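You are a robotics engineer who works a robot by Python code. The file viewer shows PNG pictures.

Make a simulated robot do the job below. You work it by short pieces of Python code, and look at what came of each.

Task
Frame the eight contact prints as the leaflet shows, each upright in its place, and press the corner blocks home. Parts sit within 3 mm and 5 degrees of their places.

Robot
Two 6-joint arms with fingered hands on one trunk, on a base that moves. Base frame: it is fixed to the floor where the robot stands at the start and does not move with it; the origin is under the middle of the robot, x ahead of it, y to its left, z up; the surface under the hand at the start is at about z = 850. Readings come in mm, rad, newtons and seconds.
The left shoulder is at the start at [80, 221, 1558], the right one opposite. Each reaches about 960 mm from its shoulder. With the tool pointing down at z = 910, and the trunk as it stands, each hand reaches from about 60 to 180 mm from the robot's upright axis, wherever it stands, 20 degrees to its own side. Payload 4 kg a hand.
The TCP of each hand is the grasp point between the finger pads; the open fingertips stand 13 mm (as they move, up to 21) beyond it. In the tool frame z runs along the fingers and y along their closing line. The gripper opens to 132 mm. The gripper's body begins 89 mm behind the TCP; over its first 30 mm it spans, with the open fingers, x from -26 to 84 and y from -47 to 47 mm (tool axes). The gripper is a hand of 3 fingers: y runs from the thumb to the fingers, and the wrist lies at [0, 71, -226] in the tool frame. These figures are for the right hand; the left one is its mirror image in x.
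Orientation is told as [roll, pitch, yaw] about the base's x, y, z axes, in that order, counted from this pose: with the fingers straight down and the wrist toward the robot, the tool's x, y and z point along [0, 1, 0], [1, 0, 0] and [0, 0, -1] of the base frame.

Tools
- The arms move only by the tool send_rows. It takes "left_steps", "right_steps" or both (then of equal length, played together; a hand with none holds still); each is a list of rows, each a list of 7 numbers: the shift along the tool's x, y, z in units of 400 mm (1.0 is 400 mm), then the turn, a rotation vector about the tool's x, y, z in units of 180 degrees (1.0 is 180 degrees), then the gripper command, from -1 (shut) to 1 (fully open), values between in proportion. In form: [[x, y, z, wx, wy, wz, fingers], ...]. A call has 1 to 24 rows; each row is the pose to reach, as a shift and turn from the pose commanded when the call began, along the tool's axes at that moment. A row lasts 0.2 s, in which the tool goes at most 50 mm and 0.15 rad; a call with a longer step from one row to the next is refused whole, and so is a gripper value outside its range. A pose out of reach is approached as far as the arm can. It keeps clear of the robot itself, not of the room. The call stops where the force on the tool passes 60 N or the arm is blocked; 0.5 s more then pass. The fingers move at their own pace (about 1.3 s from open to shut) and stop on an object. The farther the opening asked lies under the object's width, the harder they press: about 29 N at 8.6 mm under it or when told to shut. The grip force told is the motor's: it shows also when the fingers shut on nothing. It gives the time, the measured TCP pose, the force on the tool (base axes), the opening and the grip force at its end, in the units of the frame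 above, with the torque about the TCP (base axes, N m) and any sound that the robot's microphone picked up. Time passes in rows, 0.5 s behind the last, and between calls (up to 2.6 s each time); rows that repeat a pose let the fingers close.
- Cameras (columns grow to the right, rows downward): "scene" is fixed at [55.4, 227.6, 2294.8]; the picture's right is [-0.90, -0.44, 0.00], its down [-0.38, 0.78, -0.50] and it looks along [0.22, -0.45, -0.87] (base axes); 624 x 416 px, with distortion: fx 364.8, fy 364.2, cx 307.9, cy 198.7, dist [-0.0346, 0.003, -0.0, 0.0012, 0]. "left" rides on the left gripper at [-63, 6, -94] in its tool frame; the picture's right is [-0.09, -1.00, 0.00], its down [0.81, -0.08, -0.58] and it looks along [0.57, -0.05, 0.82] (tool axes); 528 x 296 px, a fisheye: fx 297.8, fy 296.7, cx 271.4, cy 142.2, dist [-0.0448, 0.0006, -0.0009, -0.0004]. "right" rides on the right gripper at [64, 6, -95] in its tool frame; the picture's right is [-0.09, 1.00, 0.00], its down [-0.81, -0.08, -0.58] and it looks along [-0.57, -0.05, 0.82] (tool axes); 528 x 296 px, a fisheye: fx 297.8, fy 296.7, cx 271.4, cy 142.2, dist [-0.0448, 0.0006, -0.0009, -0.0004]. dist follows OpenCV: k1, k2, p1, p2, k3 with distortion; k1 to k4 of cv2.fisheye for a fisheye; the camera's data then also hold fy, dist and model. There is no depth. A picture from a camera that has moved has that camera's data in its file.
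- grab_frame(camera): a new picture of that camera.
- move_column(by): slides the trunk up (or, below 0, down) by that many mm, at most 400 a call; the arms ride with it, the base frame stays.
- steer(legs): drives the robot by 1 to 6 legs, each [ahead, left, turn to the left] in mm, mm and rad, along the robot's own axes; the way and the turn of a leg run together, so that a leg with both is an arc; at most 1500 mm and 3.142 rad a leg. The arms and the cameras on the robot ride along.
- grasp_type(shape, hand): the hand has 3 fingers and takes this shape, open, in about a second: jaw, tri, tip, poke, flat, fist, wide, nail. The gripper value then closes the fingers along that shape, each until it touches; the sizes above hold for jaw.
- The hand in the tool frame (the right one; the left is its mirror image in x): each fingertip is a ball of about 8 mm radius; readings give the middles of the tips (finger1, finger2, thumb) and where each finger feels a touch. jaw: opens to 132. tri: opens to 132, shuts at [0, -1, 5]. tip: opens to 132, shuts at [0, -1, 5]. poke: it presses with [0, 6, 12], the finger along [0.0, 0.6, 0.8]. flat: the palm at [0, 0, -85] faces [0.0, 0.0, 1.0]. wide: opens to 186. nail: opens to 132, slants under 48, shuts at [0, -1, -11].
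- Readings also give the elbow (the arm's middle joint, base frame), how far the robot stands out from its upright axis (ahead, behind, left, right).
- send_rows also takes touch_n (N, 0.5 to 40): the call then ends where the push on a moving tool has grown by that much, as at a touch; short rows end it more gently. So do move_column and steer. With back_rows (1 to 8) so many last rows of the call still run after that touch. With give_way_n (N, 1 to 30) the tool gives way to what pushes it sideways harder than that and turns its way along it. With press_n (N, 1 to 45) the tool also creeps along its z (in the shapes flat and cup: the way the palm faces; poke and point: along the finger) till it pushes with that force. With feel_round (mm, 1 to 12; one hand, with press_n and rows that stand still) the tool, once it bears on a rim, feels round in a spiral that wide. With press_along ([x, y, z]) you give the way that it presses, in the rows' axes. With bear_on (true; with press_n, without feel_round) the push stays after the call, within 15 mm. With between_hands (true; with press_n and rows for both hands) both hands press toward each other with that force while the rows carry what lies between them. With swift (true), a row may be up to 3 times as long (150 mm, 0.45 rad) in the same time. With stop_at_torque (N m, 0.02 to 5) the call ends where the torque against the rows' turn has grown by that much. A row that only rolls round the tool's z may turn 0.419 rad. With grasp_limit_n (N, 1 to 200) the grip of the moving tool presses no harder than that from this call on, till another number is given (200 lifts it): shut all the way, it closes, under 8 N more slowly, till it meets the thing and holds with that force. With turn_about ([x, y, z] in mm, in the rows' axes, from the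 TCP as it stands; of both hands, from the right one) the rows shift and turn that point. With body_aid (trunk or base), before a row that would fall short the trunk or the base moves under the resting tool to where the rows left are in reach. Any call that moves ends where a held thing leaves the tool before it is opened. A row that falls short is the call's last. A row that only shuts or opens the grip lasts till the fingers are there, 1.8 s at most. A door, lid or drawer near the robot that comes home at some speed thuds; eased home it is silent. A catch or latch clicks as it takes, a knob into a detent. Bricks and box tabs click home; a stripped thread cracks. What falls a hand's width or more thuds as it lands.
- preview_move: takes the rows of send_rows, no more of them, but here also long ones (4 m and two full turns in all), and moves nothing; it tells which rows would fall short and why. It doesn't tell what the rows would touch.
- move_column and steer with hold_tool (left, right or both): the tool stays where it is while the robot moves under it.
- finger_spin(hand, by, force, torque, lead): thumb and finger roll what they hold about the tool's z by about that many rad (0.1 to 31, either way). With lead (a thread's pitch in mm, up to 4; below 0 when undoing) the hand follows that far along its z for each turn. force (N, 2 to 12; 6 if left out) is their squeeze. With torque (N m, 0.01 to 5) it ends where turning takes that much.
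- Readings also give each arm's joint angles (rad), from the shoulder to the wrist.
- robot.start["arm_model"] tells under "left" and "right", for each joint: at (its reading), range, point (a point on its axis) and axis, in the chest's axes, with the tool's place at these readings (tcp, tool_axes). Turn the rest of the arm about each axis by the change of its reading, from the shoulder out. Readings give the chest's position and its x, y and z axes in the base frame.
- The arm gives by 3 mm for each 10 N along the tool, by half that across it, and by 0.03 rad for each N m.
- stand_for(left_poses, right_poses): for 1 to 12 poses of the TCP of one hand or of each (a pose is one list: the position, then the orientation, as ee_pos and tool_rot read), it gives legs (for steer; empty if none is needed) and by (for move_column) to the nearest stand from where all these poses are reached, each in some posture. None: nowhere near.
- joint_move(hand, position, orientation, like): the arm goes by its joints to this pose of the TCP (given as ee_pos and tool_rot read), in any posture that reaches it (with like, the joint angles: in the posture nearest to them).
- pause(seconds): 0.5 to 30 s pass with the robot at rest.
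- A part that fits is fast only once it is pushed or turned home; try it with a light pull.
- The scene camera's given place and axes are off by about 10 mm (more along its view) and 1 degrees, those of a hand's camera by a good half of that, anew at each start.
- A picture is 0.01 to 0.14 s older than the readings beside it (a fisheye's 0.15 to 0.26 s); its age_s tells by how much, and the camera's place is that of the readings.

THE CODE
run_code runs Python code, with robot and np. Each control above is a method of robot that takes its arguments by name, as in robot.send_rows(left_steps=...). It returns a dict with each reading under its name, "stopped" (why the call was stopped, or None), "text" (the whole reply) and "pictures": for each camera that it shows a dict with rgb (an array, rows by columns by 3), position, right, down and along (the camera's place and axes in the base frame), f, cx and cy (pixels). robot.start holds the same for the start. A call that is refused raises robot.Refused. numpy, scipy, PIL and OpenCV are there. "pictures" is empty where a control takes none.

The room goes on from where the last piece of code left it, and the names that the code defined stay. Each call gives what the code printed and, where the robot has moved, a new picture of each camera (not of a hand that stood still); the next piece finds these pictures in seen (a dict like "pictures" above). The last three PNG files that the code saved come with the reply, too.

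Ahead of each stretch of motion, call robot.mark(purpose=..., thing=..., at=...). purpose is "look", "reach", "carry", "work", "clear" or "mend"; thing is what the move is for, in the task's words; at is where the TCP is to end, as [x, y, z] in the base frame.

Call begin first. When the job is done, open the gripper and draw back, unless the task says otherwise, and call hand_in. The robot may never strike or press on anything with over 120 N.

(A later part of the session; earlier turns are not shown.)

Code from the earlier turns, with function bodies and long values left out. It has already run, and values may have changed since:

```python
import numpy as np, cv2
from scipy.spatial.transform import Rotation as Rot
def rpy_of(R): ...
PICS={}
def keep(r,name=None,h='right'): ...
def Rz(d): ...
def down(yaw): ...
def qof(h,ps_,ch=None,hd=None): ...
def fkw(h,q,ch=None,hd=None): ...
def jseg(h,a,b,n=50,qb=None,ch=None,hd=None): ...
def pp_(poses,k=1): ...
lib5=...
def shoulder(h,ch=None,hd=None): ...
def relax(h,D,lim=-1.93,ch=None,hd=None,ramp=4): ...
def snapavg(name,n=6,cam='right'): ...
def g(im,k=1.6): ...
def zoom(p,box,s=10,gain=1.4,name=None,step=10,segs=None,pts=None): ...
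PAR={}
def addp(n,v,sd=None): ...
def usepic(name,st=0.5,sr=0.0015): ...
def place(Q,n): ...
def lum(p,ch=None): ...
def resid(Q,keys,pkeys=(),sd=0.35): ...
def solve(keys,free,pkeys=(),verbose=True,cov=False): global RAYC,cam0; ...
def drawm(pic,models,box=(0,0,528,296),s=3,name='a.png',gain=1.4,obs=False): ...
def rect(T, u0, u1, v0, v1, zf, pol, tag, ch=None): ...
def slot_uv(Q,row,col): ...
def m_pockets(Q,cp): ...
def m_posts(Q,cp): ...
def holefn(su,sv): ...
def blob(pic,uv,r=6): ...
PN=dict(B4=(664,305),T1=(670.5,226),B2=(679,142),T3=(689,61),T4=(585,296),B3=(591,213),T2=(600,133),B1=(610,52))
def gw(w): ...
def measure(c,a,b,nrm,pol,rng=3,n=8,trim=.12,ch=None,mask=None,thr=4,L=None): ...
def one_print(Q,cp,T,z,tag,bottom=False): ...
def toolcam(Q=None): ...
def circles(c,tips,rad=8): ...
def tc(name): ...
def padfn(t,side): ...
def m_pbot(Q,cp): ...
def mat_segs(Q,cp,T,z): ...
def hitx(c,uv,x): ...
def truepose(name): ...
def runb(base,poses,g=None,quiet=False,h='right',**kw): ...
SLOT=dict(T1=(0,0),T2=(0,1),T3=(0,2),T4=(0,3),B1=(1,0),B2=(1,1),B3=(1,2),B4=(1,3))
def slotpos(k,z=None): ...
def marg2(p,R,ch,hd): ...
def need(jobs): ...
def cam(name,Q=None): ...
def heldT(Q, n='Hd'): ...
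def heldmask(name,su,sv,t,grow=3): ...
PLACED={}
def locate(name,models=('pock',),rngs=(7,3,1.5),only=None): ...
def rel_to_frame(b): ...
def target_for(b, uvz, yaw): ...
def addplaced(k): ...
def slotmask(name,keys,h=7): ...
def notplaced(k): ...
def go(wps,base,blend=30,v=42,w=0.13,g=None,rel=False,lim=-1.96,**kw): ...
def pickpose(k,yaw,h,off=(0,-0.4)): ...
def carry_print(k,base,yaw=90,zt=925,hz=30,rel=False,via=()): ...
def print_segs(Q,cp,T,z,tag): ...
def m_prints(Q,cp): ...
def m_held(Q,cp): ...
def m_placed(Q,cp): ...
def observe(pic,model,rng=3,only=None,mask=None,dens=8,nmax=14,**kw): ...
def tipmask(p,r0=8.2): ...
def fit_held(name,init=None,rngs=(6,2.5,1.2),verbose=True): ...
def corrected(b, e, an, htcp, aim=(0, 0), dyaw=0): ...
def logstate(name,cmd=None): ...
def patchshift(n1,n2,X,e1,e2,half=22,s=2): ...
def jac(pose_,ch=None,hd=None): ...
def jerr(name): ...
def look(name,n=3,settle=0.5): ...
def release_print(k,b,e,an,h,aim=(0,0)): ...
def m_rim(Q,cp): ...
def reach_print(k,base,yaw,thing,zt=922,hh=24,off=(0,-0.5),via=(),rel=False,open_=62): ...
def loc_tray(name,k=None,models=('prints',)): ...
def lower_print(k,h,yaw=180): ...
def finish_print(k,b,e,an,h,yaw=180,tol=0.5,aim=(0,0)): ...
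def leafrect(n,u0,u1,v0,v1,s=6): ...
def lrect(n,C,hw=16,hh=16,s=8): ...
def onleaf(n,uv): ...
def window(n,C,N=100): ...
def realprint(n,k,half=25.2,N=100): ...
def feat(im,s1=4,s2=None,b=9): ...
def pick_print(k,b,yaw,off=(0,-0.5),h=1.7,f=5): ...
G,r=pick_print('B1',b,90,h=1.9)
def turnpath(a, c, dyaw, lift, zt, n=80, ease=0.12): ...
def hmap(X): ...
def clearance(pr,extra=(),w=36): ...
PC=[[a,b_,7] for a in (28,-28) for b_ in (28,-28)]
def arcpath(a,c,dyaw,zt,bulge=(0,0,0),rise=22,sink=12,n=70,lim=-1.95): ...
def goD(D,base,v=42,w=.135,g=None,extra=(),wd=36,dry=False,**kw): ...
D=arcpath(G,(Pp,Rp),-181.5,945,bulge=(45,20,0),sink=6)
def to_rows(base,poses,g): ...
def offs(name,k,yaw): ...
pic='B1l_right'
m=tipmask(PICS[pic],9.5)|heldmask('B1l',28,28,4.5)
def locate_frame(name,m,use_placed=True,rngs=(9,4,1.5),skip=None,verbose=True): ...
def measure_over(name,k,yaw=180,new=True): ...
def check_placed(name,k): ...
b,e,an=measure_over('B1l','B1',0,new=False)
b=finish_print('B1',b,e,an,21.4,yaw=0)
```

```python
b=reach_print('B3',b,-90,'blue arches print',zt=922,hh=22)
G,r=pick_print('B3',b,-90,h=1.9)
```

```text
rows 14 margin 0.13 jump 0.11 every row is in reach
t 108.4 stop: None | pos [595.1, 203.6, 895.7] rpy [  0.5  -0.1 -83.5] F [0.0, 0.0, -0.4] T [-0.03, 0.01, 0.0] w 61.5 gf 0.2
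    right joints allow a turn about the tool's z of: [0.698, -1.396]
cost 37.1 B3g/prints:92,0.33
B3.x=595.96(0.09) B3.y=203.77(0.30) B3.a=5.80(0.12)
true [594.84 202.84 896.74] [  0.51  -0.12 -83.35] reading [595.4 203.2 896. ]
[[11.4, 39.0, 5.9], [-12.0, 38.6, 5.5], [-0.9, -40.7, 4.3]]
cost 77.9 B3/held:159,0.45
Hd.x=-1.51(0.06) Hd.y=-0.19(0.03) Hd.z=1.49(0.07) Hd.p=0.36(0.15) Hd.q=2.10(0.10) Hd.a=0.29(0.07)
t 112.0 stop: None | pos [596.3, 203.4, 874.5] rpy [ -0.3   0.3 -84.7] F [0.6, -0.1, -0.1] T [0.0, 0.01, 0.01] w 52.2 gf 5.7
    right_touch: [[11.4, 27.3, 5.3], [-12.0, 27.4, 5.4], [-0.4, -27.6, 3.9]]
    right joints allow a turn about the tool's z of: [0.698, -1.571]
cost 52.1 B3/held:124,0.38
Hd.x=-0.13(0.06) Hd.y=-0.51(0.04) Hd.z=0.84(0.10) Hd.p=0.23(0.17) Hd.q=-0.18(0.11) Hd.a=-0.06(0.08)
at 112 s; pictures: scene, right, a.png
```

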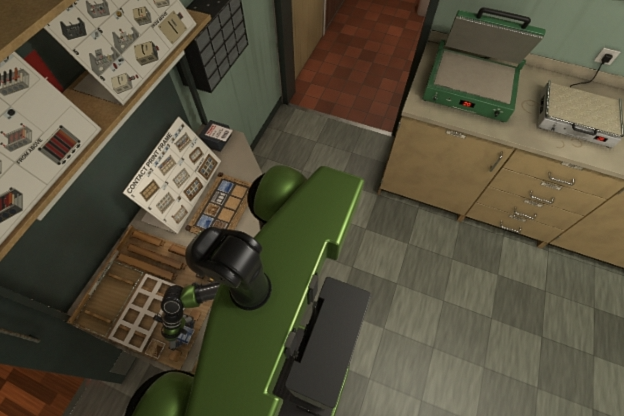

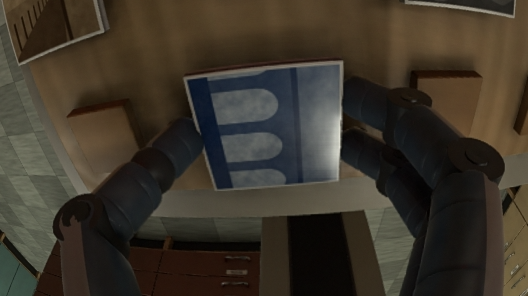

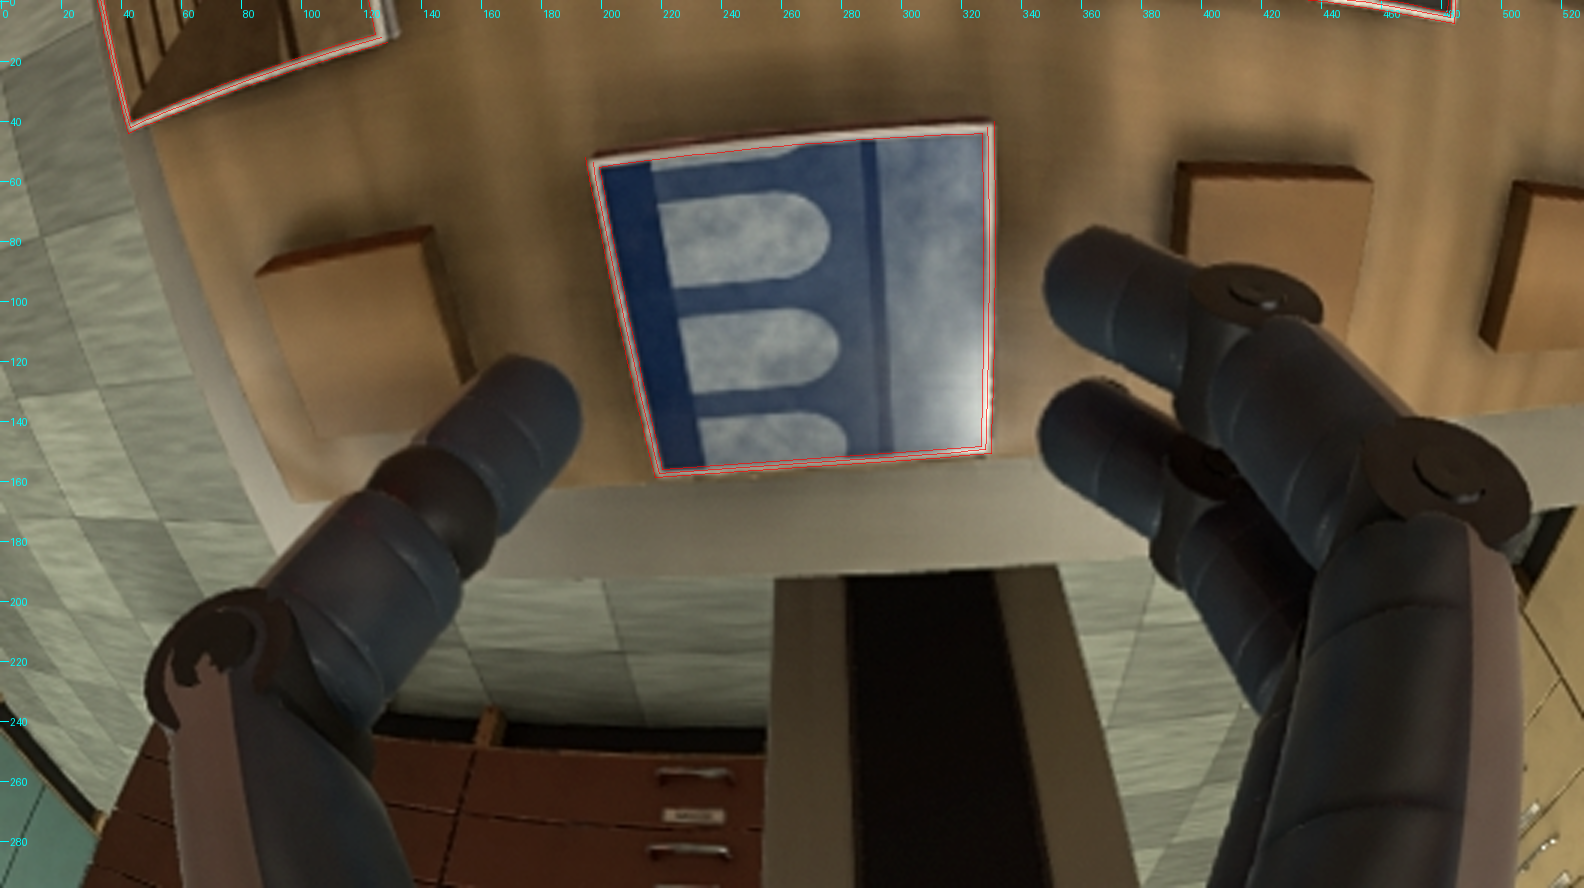

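```python
del PN['B3']
Rp=down(PAR['F.a']); Pp=slotpos('B3',0)-Rp@[PAR['Hd.x'],PAR['Hd.y'],0]; Pp[2]=PAR['F.z']+33
D=arcpath(G,(Pp,Rp),88.6,932,bulge=(45,20,0),sink=6)
robot.mark(purpose='carry',thing='blue arches print',at=list(slotpos('B3',886)))
r=goD(D,G,extra=PC)
b,e,an=lower_print('B3',21.3,yaw=90)
drawm('B3l_right',['pock','placed','rim'],name='a.png')
```

```text
rows 20 margin 0.04 jump 0.20 every row is in reach 
clear [-1 17 25 30 33 25 31 22 20 17 33 27 25 23 21 19 20 20 16  9] max tilt 26
t 117.2 stop: None | pos [729.6, -369.0, 893.7] rpy [0.2 0.1 4. ] F [0.7, 0.1, 0.5] T [0.03, -0.01, -0.03] w 52.2 gf 4.9
    right_touch: [[10.8, 28.6, 5.1], [-11.7, 28.4, 5.4], [0.2, -28.0, 4.0]]
    right joints allow a turn about the tool's z of: [3.665, -2.443]
cost 20.2 B3h/pock:52,0.17 B3h/post:12,0.16 B3h/placed:28,0.33 B3h/rim:25,0.13

held [ 0.38 -0.55  0.32  0.08  0.3  -0.02] | offset [-3.25 -0.18 29.96] angles [ 0.23 -0.6  -0.39] | tcp over floor 30.3
t 118.8 stop: None | pos [732.3, -368.9, 885.0] rpy [0.2 0.2 4.5] F [0.3, -0.3, 0.2] T [-0.05, 0.02, 0.01] w 52.2 gf 5.3
    right_touch: [[11.5, 28.4, 4.1], [-12.1, 28.8, 4.3], [-0.5, -28.3, 3.4]]
    right joints allow a turn about the tool's z of: [1.047, -2.443]
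cost 23.7 B3l/pock:56,0.16 B3l/post:12,0.15 B3l/placed:32,0.30 B3l/rim:31,0.19

held [ 0.37 -0.57  0.35  0.12  0.26 -0.01] | offset [ 0.28 -0.01 21.55] angles [ 0.37 -0.58  0.07] | tcp over floor 21.9
at 119 s; pictures: scene, right, a.png
```

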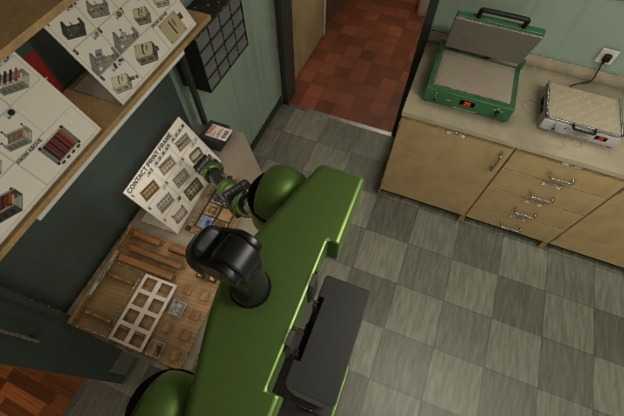

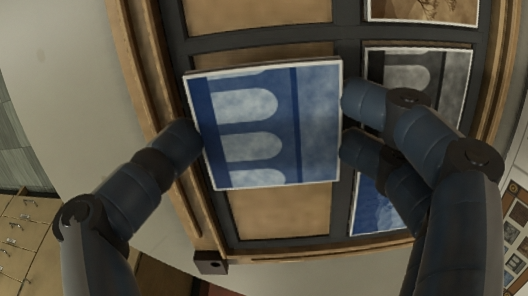

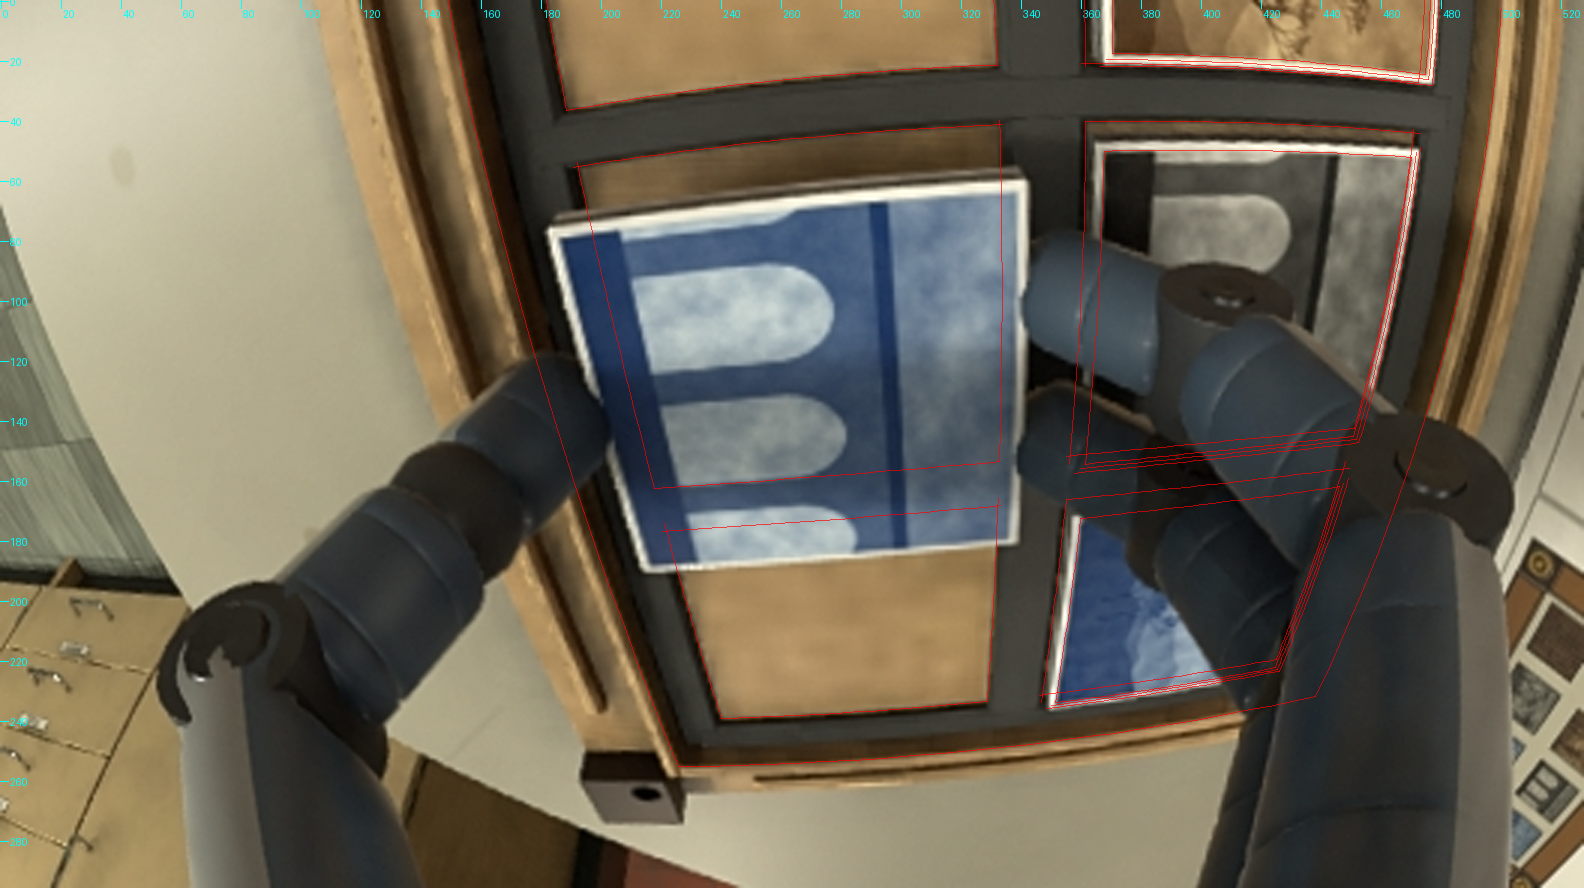

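```python
b=finish_print('B3',b,e,an,21.3,yaw=90)
```

```text
t 120.2 stop: None | pos [732.3, -369.0, 884.8] rpy [0.2 0.2 4.5] F [0.4, 0.5, 0.3] T [0.01, -0.01, 0.01] w 60.5 gf 0.1
    right joints allow a turn about the tool's z of: [1.047, -2.443]
cost 44.5 B3r/placed:132,0.31
B3p.u=-0.03(0.03) B3p.v=-0.03(0.05) B3p.a=-0.53(0.08) B3p.z=4.34(0.09) B3p.tu=-0.08(0.10) B3p.tv=0.01(0.06)
true [ 732.23 -368.48  886.85] [0.33 0.25 4.52] read [ 732.4 -369.   884.9]
at 121 s; pictures: scene, right, a.png
```

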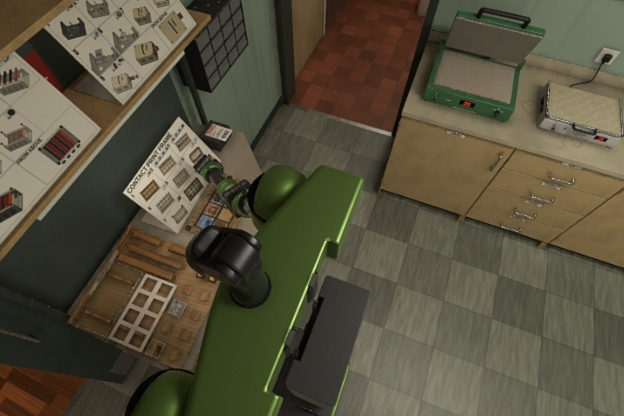

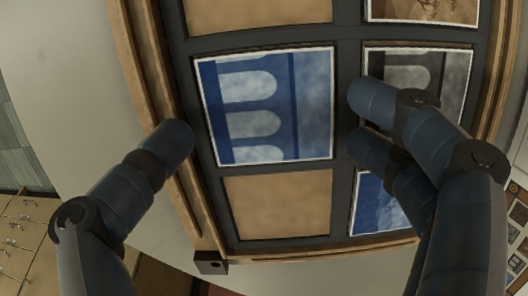

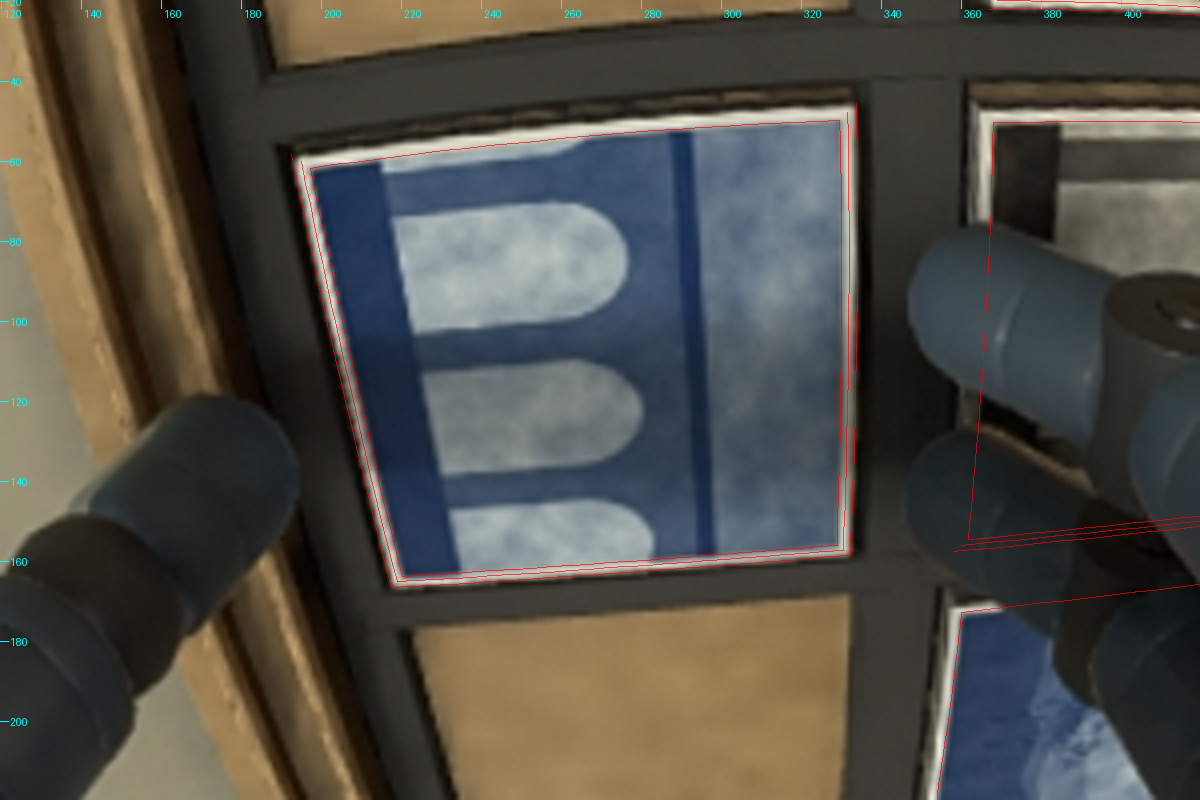

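```python
Hh=pickpose('B2',90,22,(0,-0.5))
D=arcpath(b,Hh,91.4,925,bulge=(30,0,0),rise=16,sink=6)
robot.mark(purpose='reach',thing='grey trees print',at=list(pickpose('B2',90,2)[0]))
r=goD(D,b,wd=40)
p=look('B2g'); b=loc_tray('B2g','B2'); drawm('B2g_right',['prints','mat'],name='a.png')
G,r=pick_print('B2',b,90,h=2.0)
```

```text
rows 17 margin 0.04 jump 0.26 every row is in reach 
clear [13 18 19 23 26 28 29 30 28 26 26 25 24 21 18 11  2] max tilt 13
t 125.3 stop: None | pos [681.0, 133.7, 893.5] rpy [-0.1 -0.1 95.6] F [-0.5, 0.2, -0.4] T [-0.01, 0.03, -0.02] w 61.2 gf 0.1
    right joints allow a turn about the tool's z of: [0.349, -1.92]
cost 24.9 B2g/prints:69,0.32
B2.x=679.49(0.36) B2.y=133.52(0.36) B2.a=5.76(0.17)
true [680.05 134.32 893.32] [ 0.08 -0.17 95.78] reading [681.1 133.7 893.4]
cost 78.5 B2/held:168,0.42
Hd.x=0.34(0.05) Hd.y=-2.22(0.03) Hd.z=2.30(0.07) Hd.p=-0.31(0.16) Hd.q=-0.02(0.09) Hd.a=0.08(0.07)
t 128.7 stop: None | pos [680.1, 134.5, 876.9] rpy [-0.1  0.5 95.6] F [0.1, 0.9, 0.3] T [-0.01, 0.01, 0.0] w 52.5 gf 4.8
    right_touch: [[11.2, 28.1, 5.7], [-11.9, 27.8, 5.3], [-0.2, -27.4, 3.7]]
    right joints allow a turn about the tool's z of: [0.698, -1.92]
cost 47.7 B2/held:129,0.32
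Hd.x=0.41(0.05) Hd.y=-0.81(0.03) Hd.z=1.88(0.09) Hd.p=-0.50(0.16) Hd.q=-0.05(0.10) Hd.a=0.06(0.08)
at 129 s; pictures: scene, right, a.png
```

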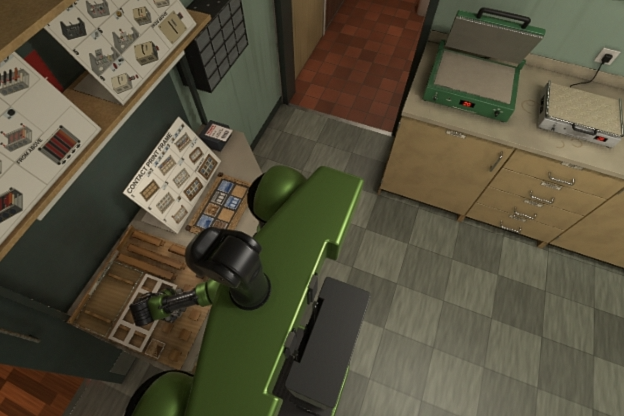

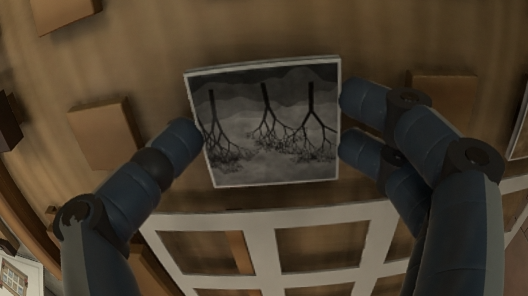

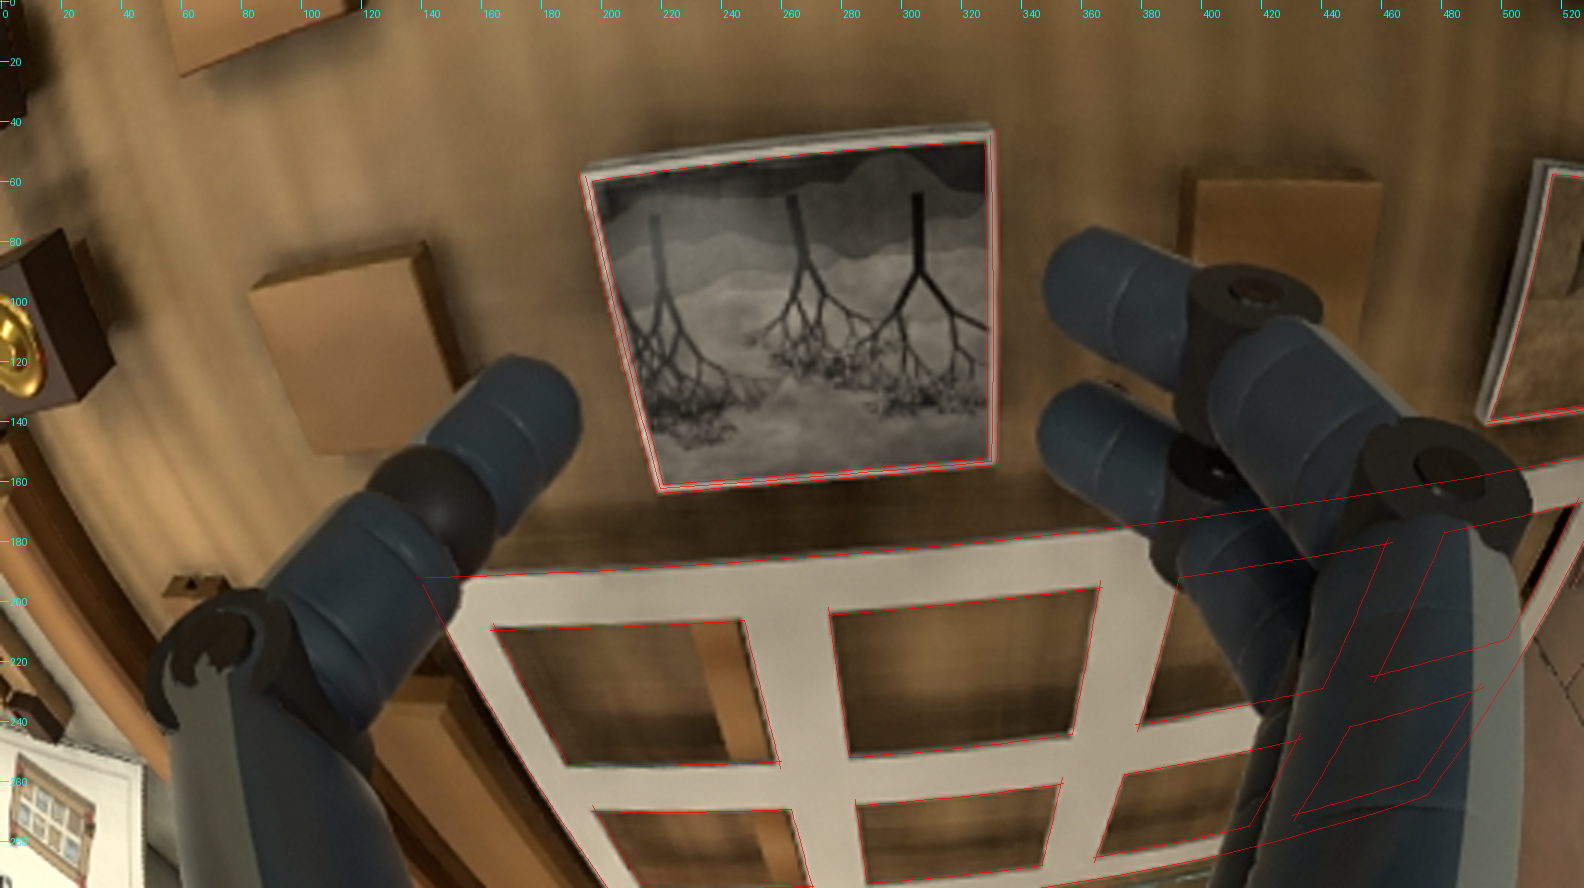

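```python
del PN['B2']
robot.mark(purpose='carry',thing='grey trees print',at=list(slotpos('B2',883)))
r=carry_print('B2',G,hz=31,zt=922)
b,e,an=lower_print('B2',18.3)
drawm('B2l_right',['pock','placed','rim','post'],name='a.png')
```

```text
rows 14 margin 0.10 jump 0.12 every row is in reach
t 132.0 stop: None | pos [726.2, -304.7, 899.4] rpy [ 0.2  0.1 94.7] F [0.0, -0.1, 0.2] T [-0.01, 0.04, -0.01] w 52.5 gf 4.8
    right_touch: [[10.9, 28.1, 5.2], [-12.3, 28.4, 5.1], [-0.4, -28.0, 4.0]]
    right joints allow a turn about the tool's z of: [1.396, -0.873]
cost 55.0 B2h/pock:48,0.14 B2h/post:9,0.09 B2h/placed:74,0.28 B2h/rim:93,0.11

held [ 0.12 -0.64  1.92 -0.69  0.47 -0.11] | offset [-0.93 -0.26 33.9 ] angles [-0.51 -0.77  0.31] | tcp over floor 35.8
t 133.8 stop: None | pos [729.8, -303.9, 882.1] rpy [-0.2  0.  94.2] F [0.1, -0.8, -0.4] T [0.01, 0.01, 0.01] w 52.5 gf 5.5
    right_touch: [[10.7, 28.2, 4.2], [-12.1, 28.1, 4.2], [0.1, -27.9, 4.9]]
    right joints allow a turn about the tool's z of: [5.061, -0.873]
cost 57.0 B2l/pock:41,0.24 B2l/post:6,0.50 B2l/placed:85,0.31 B2l/rim:55,0.25

held [ 0.14 -0.64  1.87 -0.61  0.46 -0.05] | offset [ 1.24  0.86 15.87] angles [-0.57 -0.34 -0.2 ] | tcp over floor 17.7
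at 134 s; pictures: scene, right, a.png
```

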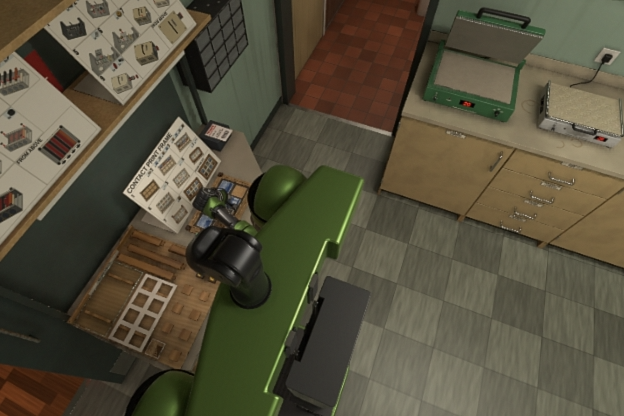

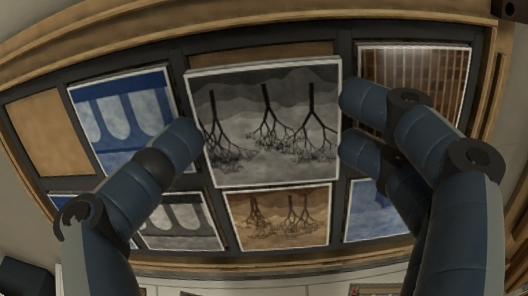

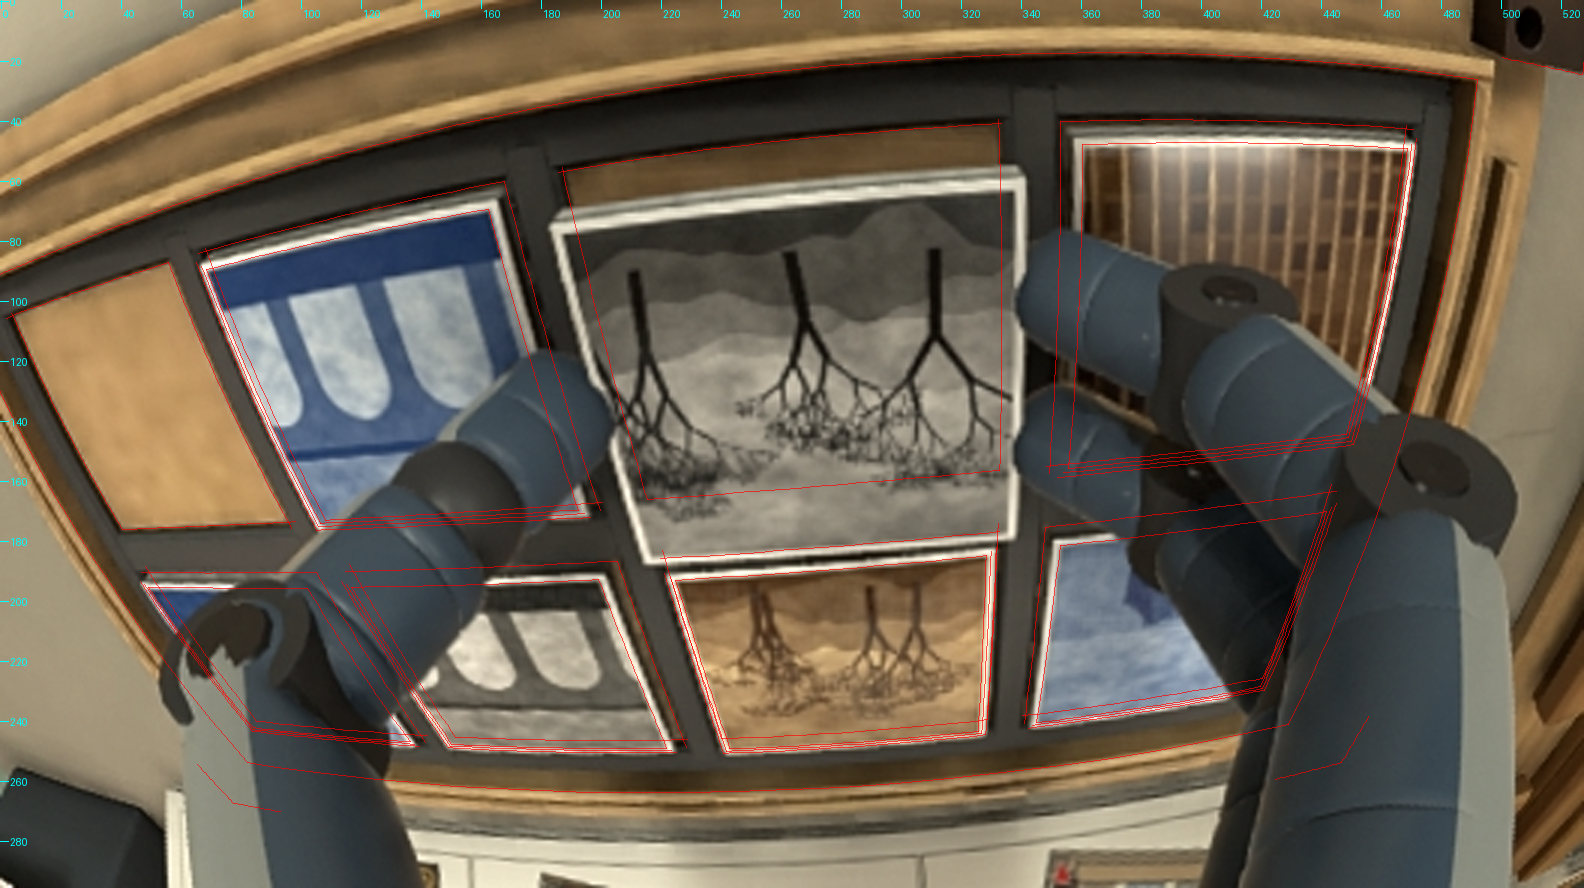

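```python
b=finish_print('B2',b,e,an,18.3)
```

```text
cost 50.5 B2t0/pock:40,0.20 B2t0/post:5,0.47 B2t0/placed:85,0.35 B2t0/rim:53,0.25

held [ 0.13 -0.64  1.91 -0.63  0.46 -0.05] | offset [ 0.28  0.38 15.44] angles [-0.6  -0.35 -0.21] | tcp over floor 17.3
   F [-0.4, -0.7, 0.7]
t 136.2 stop: None | pos [727.9, -303.3, 882.5] rpy [-0.2  0.  94.2] F [0.3, 0.4, 0.3] T [0.01, -0.02, -0.01] w 60.6 gf 0.1
    right joints allow a turn about the tool's z of: [5.061, -0.873]
cost 50.1 B2r/placed:133,0.32
B2p.u=0.04(0.05) B2p.v=0.74(0.03) B2p.a=-0.03(0.08) B2p.z=4.29(0.09) B2p.tu=-0.03(0.06) B2p.tv=-0.02(0.10)
true [ 726.64 -301.66  882.33] [-0.13  0.02 94.21] read [ 727.8 -303.3  882.5]
at 137 s; pictures: scene, right, a.png
```

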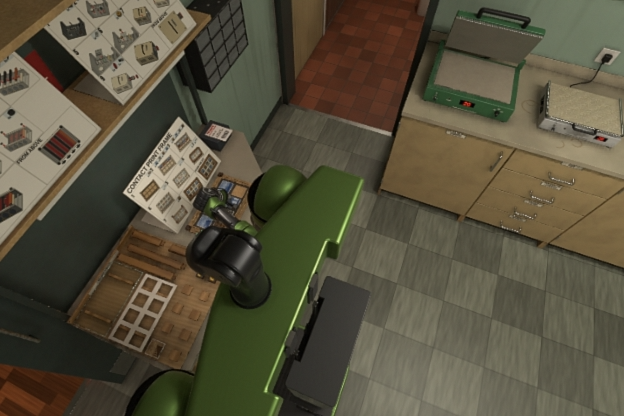

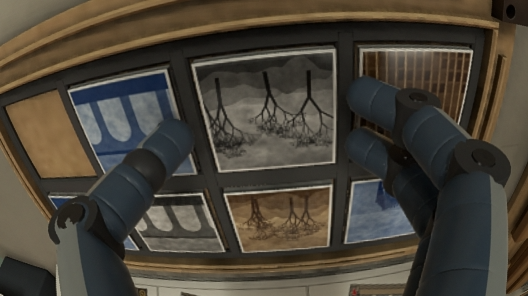

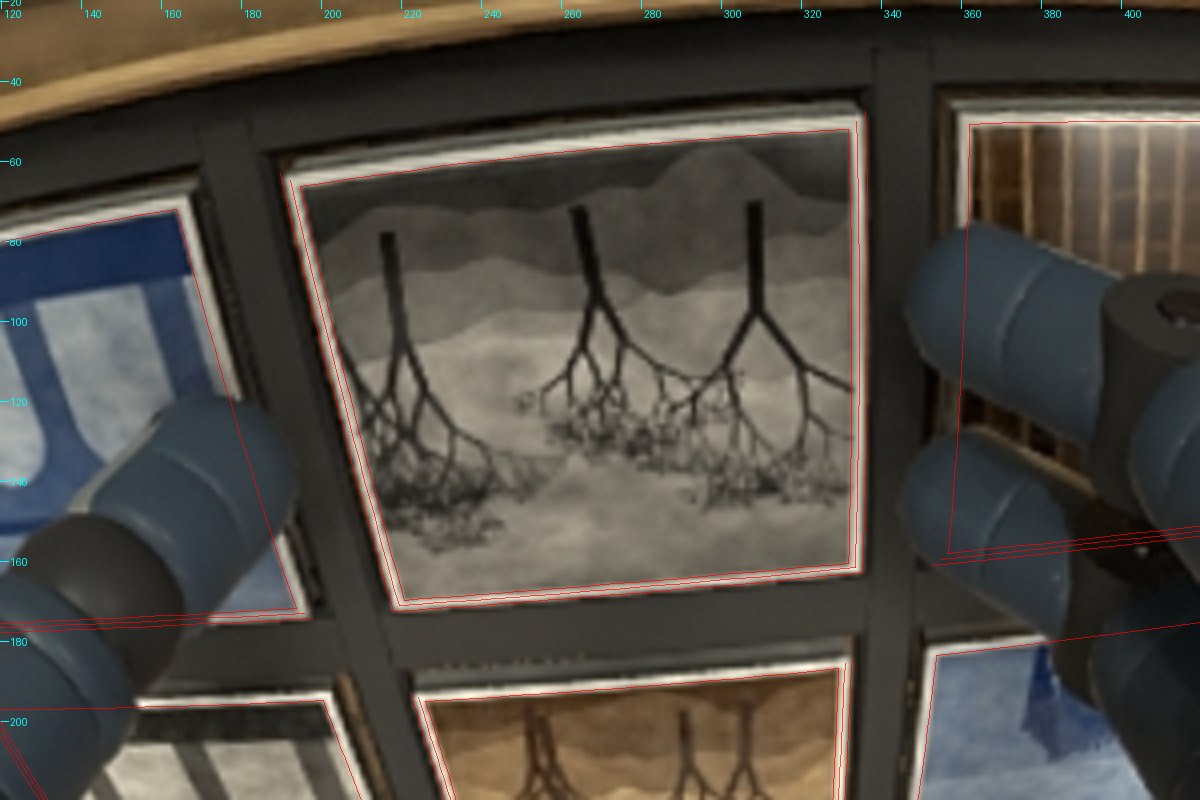

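```python
Hh=pickpose('B4',90,22+32,(0,-0.5))
D=arcpath(b,Hh,1.8,922,bulge=(30,0,0),rise=18,sink=0.01)
robot.mark(purpose='reach',thing='sepia pier print',at=list(pickpose('B4',90,2)[0]))
r=goD(D,b,wd=40)
r=keep(robot.move_column(by=-32)); print(r['chest position'])
p=look('B4g'); b=loc_tray('B4g','B4'); drawm('B4g_right',['prints','mat'],name='a.png')
G,r=pick_print('B4',b,90,h=2.0)
```

```text
Traceback (most recent call last):
  File "code82", line 3, in <module>
    D=arcpath(b,Hh,1.8,922,bulge=(30,0,0),rise=18,sink=0.01)
  File "code72", line 26, in arcpath
    M=relax('right',M,lim=lim,ramp=7)
numpy._core._exceptions._UFuncOutputCastingError: Cannot cast ufunc 'multiply' output from dtype('float64') to dtype('int64') with casting rule 'same_kind'
at 137 s; pictures: none, as the robot has not moved
```

```python
exec(lib5.replace("T=np.array(T); n","T=np.array(T,float); n"))
D=arcpath(b,Hh,1.8,922,bulge=(30,0,0),rise=18,sink=0.01)
robot.mark(purpose='reach',thing='sepia pier print',at=list(pickpose('B4',90,2)[0]))
r=goD(D,b,wd=40)
r=keep(robot.move_column(by=-32)); print(r['chest position'])
p=look('B4g'); b=loc_tray('B4g','B4'); drawm('B4g_right',['prints','mat'],name='a.png')
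G,r=pick_print('B4',b,90,h=2.0)
```

```text
rows 18 margin 0.08 jump 0.13 every row is in reach 
clear [ 9 16 19 22 25 16 18 20 22 24 26 33 34 35 36 36 36 34] max tilt 0
t 140.9 stop: None | pos [664.8, 297.3, 922.9] rpy [-0.1  0.4 96.1] F [0.1, -0.7, -0.5] T [0.01, 0.01, 0.04] w 60.8 gf 0.1
    right joints allow a turn about the tool's z of: [0.175, -2.094]
[196.6, 112.5, 1498.8]
cost 25.6 B4g/prints:63,0.42
B4.x=666.20(0.58) B4.y=293.53(0.64) B4.a=5.76(0.19)
true [664.74 298.3  891.25] [ 0.01  0.36 96.1 ] reading [664.9 297.7 891.7]
cost 68.6 B4/held:174,0.43
Hd.x=-0.30(0.04) Hd.y=-0.52(0.03) Hd.z=2.32(0.06) Hd.p=0.09(0.15) Hd.q=-0.12(0.09) Hd.a=0.37(0.07)
t 146.0 stop: None | pos [666.5, 293.7, 876.6] rpy [ 0.2 -0.1 96.1] F [-0.8, -0.1, 0.3] T [0.01, -0.01, 0.0] w 52.8 gf 4.6
    right_touch: [[12.1, 28.4, 5.1], [-12.5, 27.7, 4.1], [0.1, -28.1, 4.2]]
    right joints allow a turn about the tool's z of: [0.175, -2.094]
cost 44.2 B4/held:131,0.30
Hd.x=-0.16(0.05) Hd.y=-0.76(0.03) Hd.z=2.08(0.08) Hd.p=0.37(0.16) Hd.q=0.65(0.10) Hd.a=0.29(0.07)
at 146 s; pictures: scene, right, left, a.png
```

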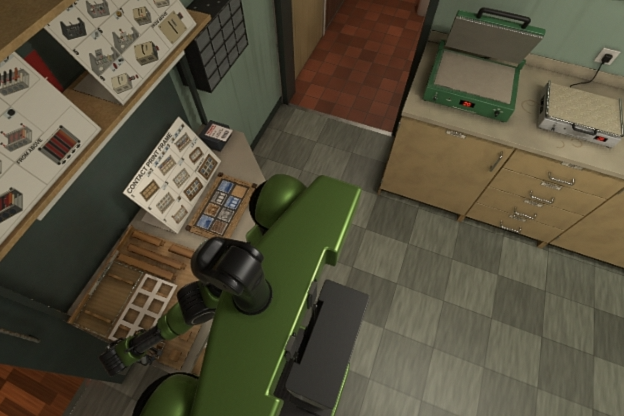

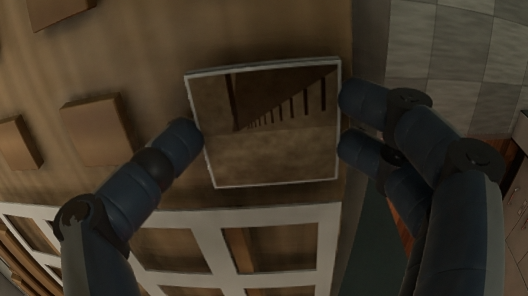

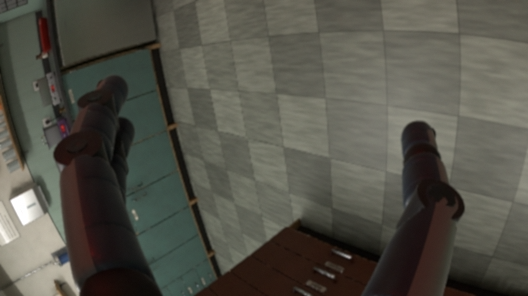

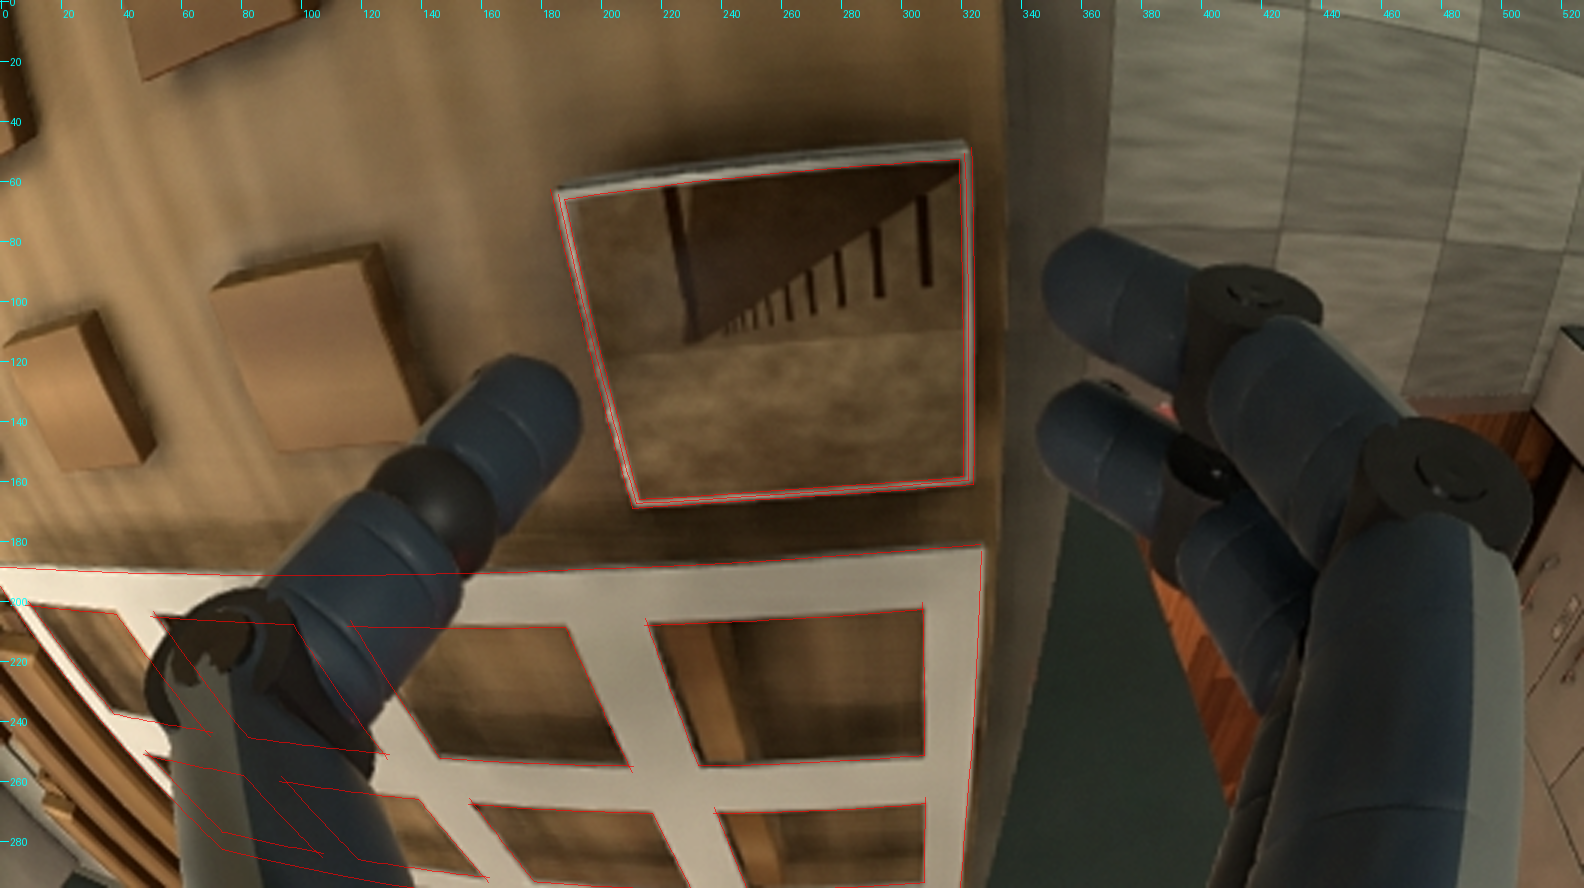

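```python
del PN['B4']
Rp=down(90+PAR['F.a']); Pp=slotpos('B4',0)-Rp@[PAR['Hd.x'],PAR['Hd.y'],0]; Pp[2]=PAR['F.z']+34
D=arcpath(G,(Pp,Rp),-1.4,925,bulge=(25,0,0),rise=24,sink=8)
robot.mark(purpose='carry',thing='sepia pier print',at=list(slotpos('B4',886)))
r=goD(D,G,extra=PC)
b,e,an=lower_print('B4',21.2)
drawm('B4l_right',['pock','placed','rim','post'],name='a.png')
```

```text
rows 21 margin 0.06 jump 0.27 every row is in reach 
clear [-2 13 17 21 23 26 22 23 24 25 25 25 36 36 35 34 32 30 26 19 10] max tilt 6
t 151.5 stop: None | pos [738.0, -434.3, 897.3] rpy [ 0.2  0.1 94.8] F [0.7, 0.4, -0.1] T [-0.04, -0.01, 0.01] w 52.5 gf 5.0
    right_touch: [[12.2, 28.1, 4.3], [-12.4, 28.4, 5.5], [-0.7, -28.3, 3.2]]
    right joints allow a turn about the tool's z of: [1.745, -0.698]
cost 36.7 B4h/pock:13,0.12 B4h/post:17,0.07 B4h/placed:54,0.19 B4h/rim:36,0.24

held [-0.6  -0.66  2.25  0.25  1.03  0.18] | offset [ 0.29  0.67 30.66] angles [ 0.25 -1.3   0.17] | tcp over floor 32.9
t 153.2 stop: None | pos [737.3, -435.8, 886.5] rpy [ 0.2  0.1 94.7] F [0.7, 0.1, 0.1] T [-0.02, 0.0, -0.01] w 52.5 gf 5.5
    right_touch: [[11.8, 28.0, 4.4], [-11.8, 28.3, 4.5], [0.6, -27.7, 4.0]]
    right joints allow a turn about the tool's z of: [1.396, -0.698]
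cost 34.5 B4l/pock:13,0.28 B4l/post:19,0.17 B4l/placed:54,0.29 B4l/rim:41,0.15

held [-0.62 -0.67  2.18  0.05  0.77  0.17] | offset [ 0.89 -0.59 19.85] angles [ 0.04 -1.04  0.21] | tcp over floor 22.0
at 154 s; pictures: scene, right, a.png
```

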